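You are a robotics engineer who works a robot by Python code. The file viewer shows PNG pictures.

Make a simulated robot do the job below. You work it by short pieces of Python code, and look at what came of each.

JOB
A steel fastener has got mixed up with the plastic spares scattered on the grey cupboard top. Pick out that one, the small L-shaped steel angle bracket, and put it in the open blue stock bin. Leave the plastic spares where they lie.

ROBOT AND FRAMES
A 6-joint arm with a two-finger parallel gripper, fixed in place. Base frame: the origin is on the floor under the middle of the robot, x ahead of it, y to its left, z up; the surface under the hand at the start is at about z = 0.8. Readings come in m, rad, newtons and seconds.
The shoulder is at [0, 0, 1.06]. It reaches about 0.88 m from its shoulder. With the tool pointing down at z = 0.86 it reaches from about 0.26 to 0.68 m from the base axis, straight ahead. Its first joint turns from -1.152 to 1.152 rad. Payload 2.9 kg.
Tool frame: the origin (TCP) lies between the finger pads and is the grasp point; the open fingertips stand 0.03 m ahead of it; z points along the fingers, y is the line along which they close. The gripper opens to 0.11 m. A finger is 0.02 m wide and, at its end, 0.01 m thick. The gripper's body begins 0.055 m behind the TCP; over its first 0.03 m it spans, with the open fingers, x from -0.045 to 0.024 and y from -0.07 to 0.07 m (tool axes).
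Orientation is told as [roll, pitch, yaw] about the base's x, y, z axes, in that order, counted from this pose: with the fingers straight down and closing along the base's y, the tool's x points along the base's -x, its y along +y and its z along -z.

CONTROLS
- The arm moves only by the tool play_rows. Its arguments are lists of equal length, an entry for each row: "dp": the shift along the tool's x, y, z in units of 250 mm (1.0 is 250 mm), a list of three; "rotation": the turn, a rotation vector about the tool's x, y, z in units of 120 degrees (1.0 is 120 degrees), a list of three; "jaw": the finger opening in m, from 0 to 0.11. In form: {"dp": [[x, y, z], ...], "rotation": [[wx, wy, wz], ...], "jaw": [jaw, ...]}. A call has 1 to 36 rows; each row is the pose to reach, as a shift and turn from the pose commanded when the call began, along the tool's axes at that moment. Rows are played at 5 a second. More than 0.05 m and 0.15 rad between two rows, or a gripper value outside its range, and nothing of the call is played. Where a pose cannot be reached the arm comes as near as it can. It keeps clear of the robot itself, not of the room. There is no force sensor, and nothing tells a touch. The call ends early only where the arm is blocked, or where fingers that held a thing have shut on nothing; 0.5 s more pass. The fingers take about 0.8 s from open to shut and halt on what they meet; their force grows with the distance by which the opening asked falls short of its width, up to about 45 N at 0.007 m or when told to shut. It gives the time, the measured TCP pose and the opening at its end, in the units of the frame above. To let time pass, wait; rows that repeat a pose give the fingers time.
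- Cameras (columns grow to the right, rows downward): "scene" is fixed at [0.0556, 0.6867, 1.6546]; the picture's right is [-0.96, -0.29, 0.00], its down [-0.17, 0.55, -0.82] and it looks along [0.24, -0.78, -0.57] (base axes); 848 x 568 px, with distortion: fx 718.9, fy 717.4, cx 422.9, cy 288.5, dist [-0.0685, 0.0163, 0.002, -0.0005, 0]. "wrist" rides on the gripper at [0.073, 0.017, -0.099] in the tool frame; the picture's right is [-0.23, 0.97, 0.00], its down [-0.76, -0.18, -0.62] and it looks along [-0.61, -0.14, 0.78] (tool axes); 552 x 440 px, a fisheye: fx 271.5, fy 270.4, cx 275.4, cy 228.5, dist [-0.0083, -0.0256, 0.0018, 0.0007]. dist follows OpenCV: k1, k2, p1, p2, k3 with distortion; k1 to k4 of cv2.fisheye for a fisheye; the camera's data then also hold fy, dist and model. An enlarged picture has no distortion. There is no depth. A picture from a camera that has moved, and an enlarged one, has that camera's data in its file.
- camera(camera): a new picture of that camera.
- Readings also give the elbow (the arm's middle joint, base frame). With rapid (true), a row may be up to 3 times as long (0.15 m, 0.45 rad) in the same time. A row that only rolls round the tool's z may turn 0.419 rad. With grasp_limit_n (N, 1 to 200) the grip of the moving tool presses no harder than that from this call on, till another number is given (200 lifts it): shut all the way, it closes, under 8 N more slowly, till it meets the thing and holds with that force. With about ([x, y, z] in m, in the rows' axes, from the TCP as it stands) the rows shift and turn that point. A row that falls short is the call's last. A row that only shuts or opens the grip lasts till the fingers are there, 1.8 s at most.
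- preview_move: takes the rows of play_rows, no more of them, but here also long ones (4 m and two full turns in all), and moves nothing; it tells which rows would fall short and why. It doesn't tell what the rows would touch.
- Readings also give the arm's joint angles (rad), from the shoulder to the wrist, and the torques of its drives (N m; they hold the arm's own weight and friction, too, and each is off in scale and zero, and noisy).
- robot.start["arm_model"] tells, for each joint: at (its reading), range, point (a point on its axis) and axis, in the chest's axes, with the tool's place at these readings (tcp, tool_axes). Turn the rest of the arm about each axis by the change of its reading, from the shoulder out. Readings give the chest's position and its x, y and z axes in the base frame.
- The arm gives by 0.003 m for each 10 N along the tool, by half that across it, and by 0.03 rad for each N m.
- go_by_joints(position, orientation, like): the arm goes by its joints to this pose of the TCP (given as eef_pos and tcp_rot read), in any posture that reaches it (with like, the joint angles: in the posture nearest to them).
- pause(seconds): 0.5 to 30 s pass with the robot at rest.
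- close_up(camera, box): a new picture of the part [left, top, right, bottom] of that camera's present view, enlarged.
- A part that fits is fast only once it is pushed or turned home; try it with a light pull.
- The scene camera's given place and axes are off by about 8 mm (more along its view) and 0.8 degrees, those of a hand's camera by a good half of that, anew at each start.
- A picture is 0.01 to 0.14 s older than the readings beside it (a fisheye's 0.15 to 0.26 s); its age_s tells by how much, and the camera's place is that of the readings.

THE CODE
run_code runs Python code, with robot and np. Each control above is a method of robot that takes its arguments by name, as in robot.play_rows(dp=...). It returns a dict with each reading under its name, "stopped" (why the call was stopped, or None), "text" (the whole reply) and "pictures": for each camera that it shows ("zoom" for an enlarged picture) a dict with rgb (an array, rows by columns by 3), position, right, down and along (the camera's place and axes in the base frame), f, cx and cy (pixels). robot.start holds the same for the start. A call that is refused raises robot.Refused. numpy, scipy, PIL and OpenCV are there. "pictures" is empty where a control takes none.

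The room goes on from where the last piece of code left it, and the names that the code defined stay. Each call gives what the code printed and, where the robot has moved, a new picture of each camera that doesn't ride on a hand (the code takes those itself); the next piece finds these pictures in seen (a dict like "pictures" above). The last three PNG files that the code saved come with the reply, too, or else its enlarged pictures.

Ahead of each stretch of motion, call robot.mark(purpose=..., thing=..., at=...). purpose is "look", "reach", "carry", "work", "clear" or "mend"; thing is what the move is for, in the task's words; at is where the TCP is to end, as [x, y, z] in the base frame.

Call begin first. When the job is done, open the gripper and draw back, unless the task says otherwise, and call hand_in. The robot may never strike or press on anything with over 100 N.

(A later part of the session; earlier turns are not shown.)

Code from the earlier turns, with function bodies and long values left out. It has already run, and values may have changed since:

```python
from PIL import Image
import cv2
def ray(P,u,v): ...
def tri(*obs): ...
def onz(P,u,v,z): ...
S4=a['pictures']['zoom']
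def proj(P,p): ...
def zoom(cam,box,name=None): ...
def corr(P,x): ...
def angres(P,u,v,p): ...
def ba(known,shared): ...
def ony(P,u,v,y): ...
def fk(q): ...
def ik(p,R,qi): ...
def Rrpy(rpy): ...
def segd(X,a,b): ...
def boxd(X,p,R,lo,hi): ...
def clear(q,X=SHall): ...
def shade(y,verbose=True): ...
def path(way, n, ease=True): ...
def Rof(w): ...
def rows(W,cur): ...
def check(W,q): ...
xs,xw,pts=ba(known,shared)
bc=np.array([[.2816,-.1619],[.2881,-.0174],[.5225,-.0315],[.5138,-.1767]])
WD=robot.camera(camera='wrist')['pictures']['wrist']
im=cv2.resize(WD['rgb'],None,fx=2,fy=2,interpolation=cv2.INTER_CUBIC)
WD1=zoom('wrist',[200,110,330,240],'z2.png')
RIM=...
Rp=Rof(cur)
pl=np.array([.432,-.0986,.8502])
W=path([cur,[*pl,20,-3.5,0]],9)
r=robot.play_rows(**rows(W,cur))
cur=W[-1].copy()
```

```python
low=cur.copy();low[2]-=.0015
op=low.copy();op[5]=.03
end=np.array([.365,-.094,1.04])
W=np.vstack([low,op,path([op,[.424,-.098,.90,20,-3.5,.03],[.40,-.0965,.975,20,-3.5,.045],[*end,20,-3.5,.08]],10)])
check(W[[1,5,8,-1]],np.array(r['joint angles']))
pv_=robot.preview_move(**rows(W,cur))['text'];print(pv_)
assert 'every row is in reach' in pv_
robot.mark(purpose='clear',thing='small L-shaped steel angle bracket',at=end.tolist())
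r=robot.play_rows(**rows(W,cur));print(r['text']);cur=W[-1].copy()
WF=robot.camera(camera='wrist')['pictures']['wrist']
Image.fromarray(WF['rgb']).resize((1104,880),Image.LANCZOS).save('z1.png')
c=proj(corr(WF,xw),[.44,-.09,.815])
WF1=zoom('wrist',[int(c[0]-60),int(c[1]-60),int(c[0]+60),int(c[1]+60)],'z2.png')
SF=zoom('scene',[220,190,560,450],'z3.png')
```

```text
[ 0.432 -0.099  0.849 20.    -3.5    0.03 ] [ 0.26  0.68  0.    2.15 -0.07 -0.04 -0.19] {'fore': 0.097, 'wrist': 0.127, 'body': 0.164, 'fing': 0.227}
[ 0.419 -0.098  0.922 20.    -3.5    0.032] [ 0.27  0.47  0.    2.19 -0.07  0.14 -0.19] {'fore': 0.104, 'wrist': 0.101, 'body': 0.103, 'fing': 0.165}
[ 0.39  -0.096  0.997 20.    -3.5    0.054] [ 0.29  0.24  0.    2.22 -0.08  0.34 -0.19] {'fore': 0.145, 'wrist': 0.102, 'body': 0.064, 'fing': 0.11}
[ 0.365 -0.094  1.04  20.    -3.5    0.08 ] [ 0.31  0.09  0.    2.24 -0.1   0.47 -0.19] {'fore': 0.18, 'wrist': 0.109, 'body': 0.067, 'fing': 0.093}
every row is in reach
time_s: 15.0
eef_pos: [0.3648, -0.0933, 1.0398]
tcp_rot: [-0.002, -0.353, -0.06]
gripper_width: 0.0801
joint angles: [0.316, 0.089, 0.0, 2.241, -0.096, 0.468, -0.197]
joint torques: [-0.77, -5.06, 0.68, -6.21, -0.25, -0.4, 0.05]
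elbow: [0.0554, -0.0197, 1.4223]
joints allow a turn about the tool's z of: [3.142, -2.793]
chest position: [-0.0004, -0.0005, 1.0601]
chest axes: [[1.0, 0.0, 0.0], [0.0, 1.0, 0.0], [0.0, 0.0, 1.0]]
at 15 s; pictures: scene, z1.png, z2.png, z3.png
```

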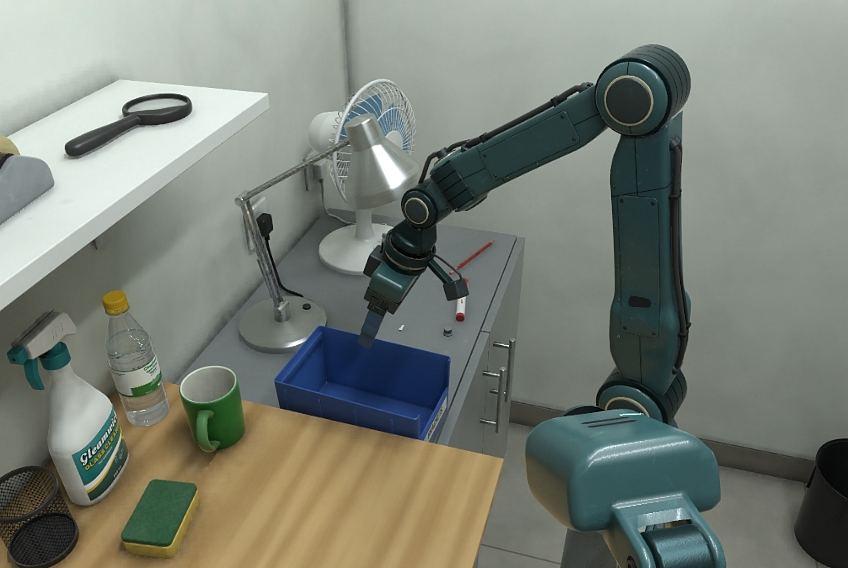

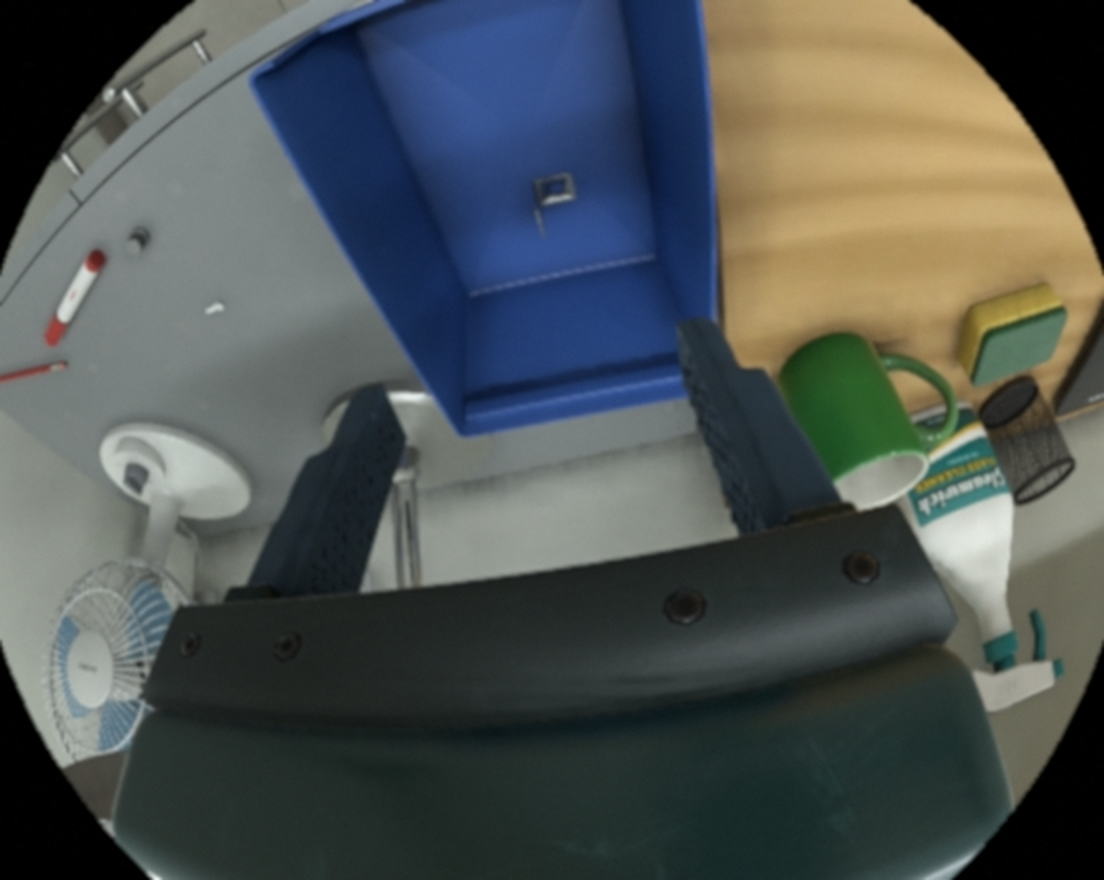

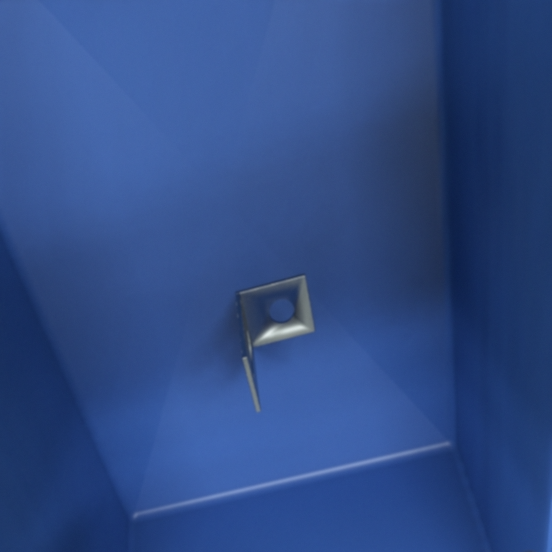

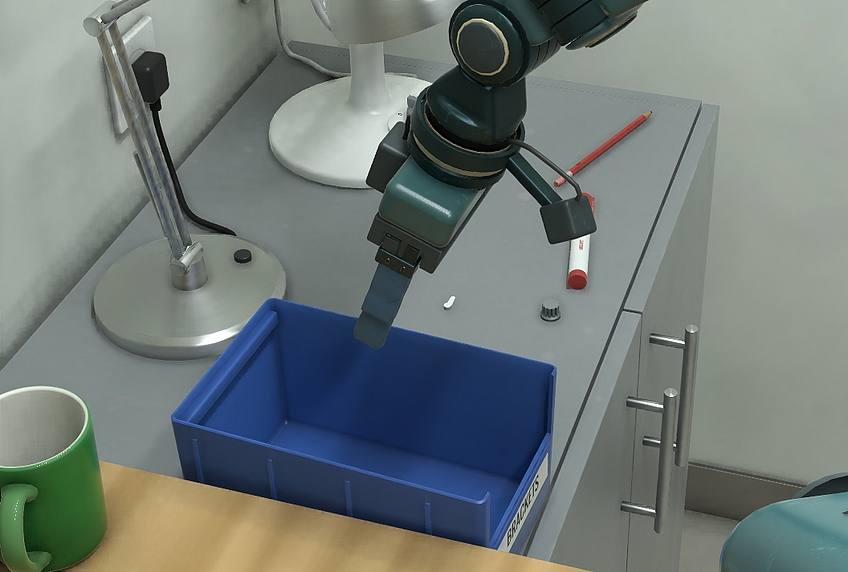

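Request:
hand_in()

```text
Handed in.
```

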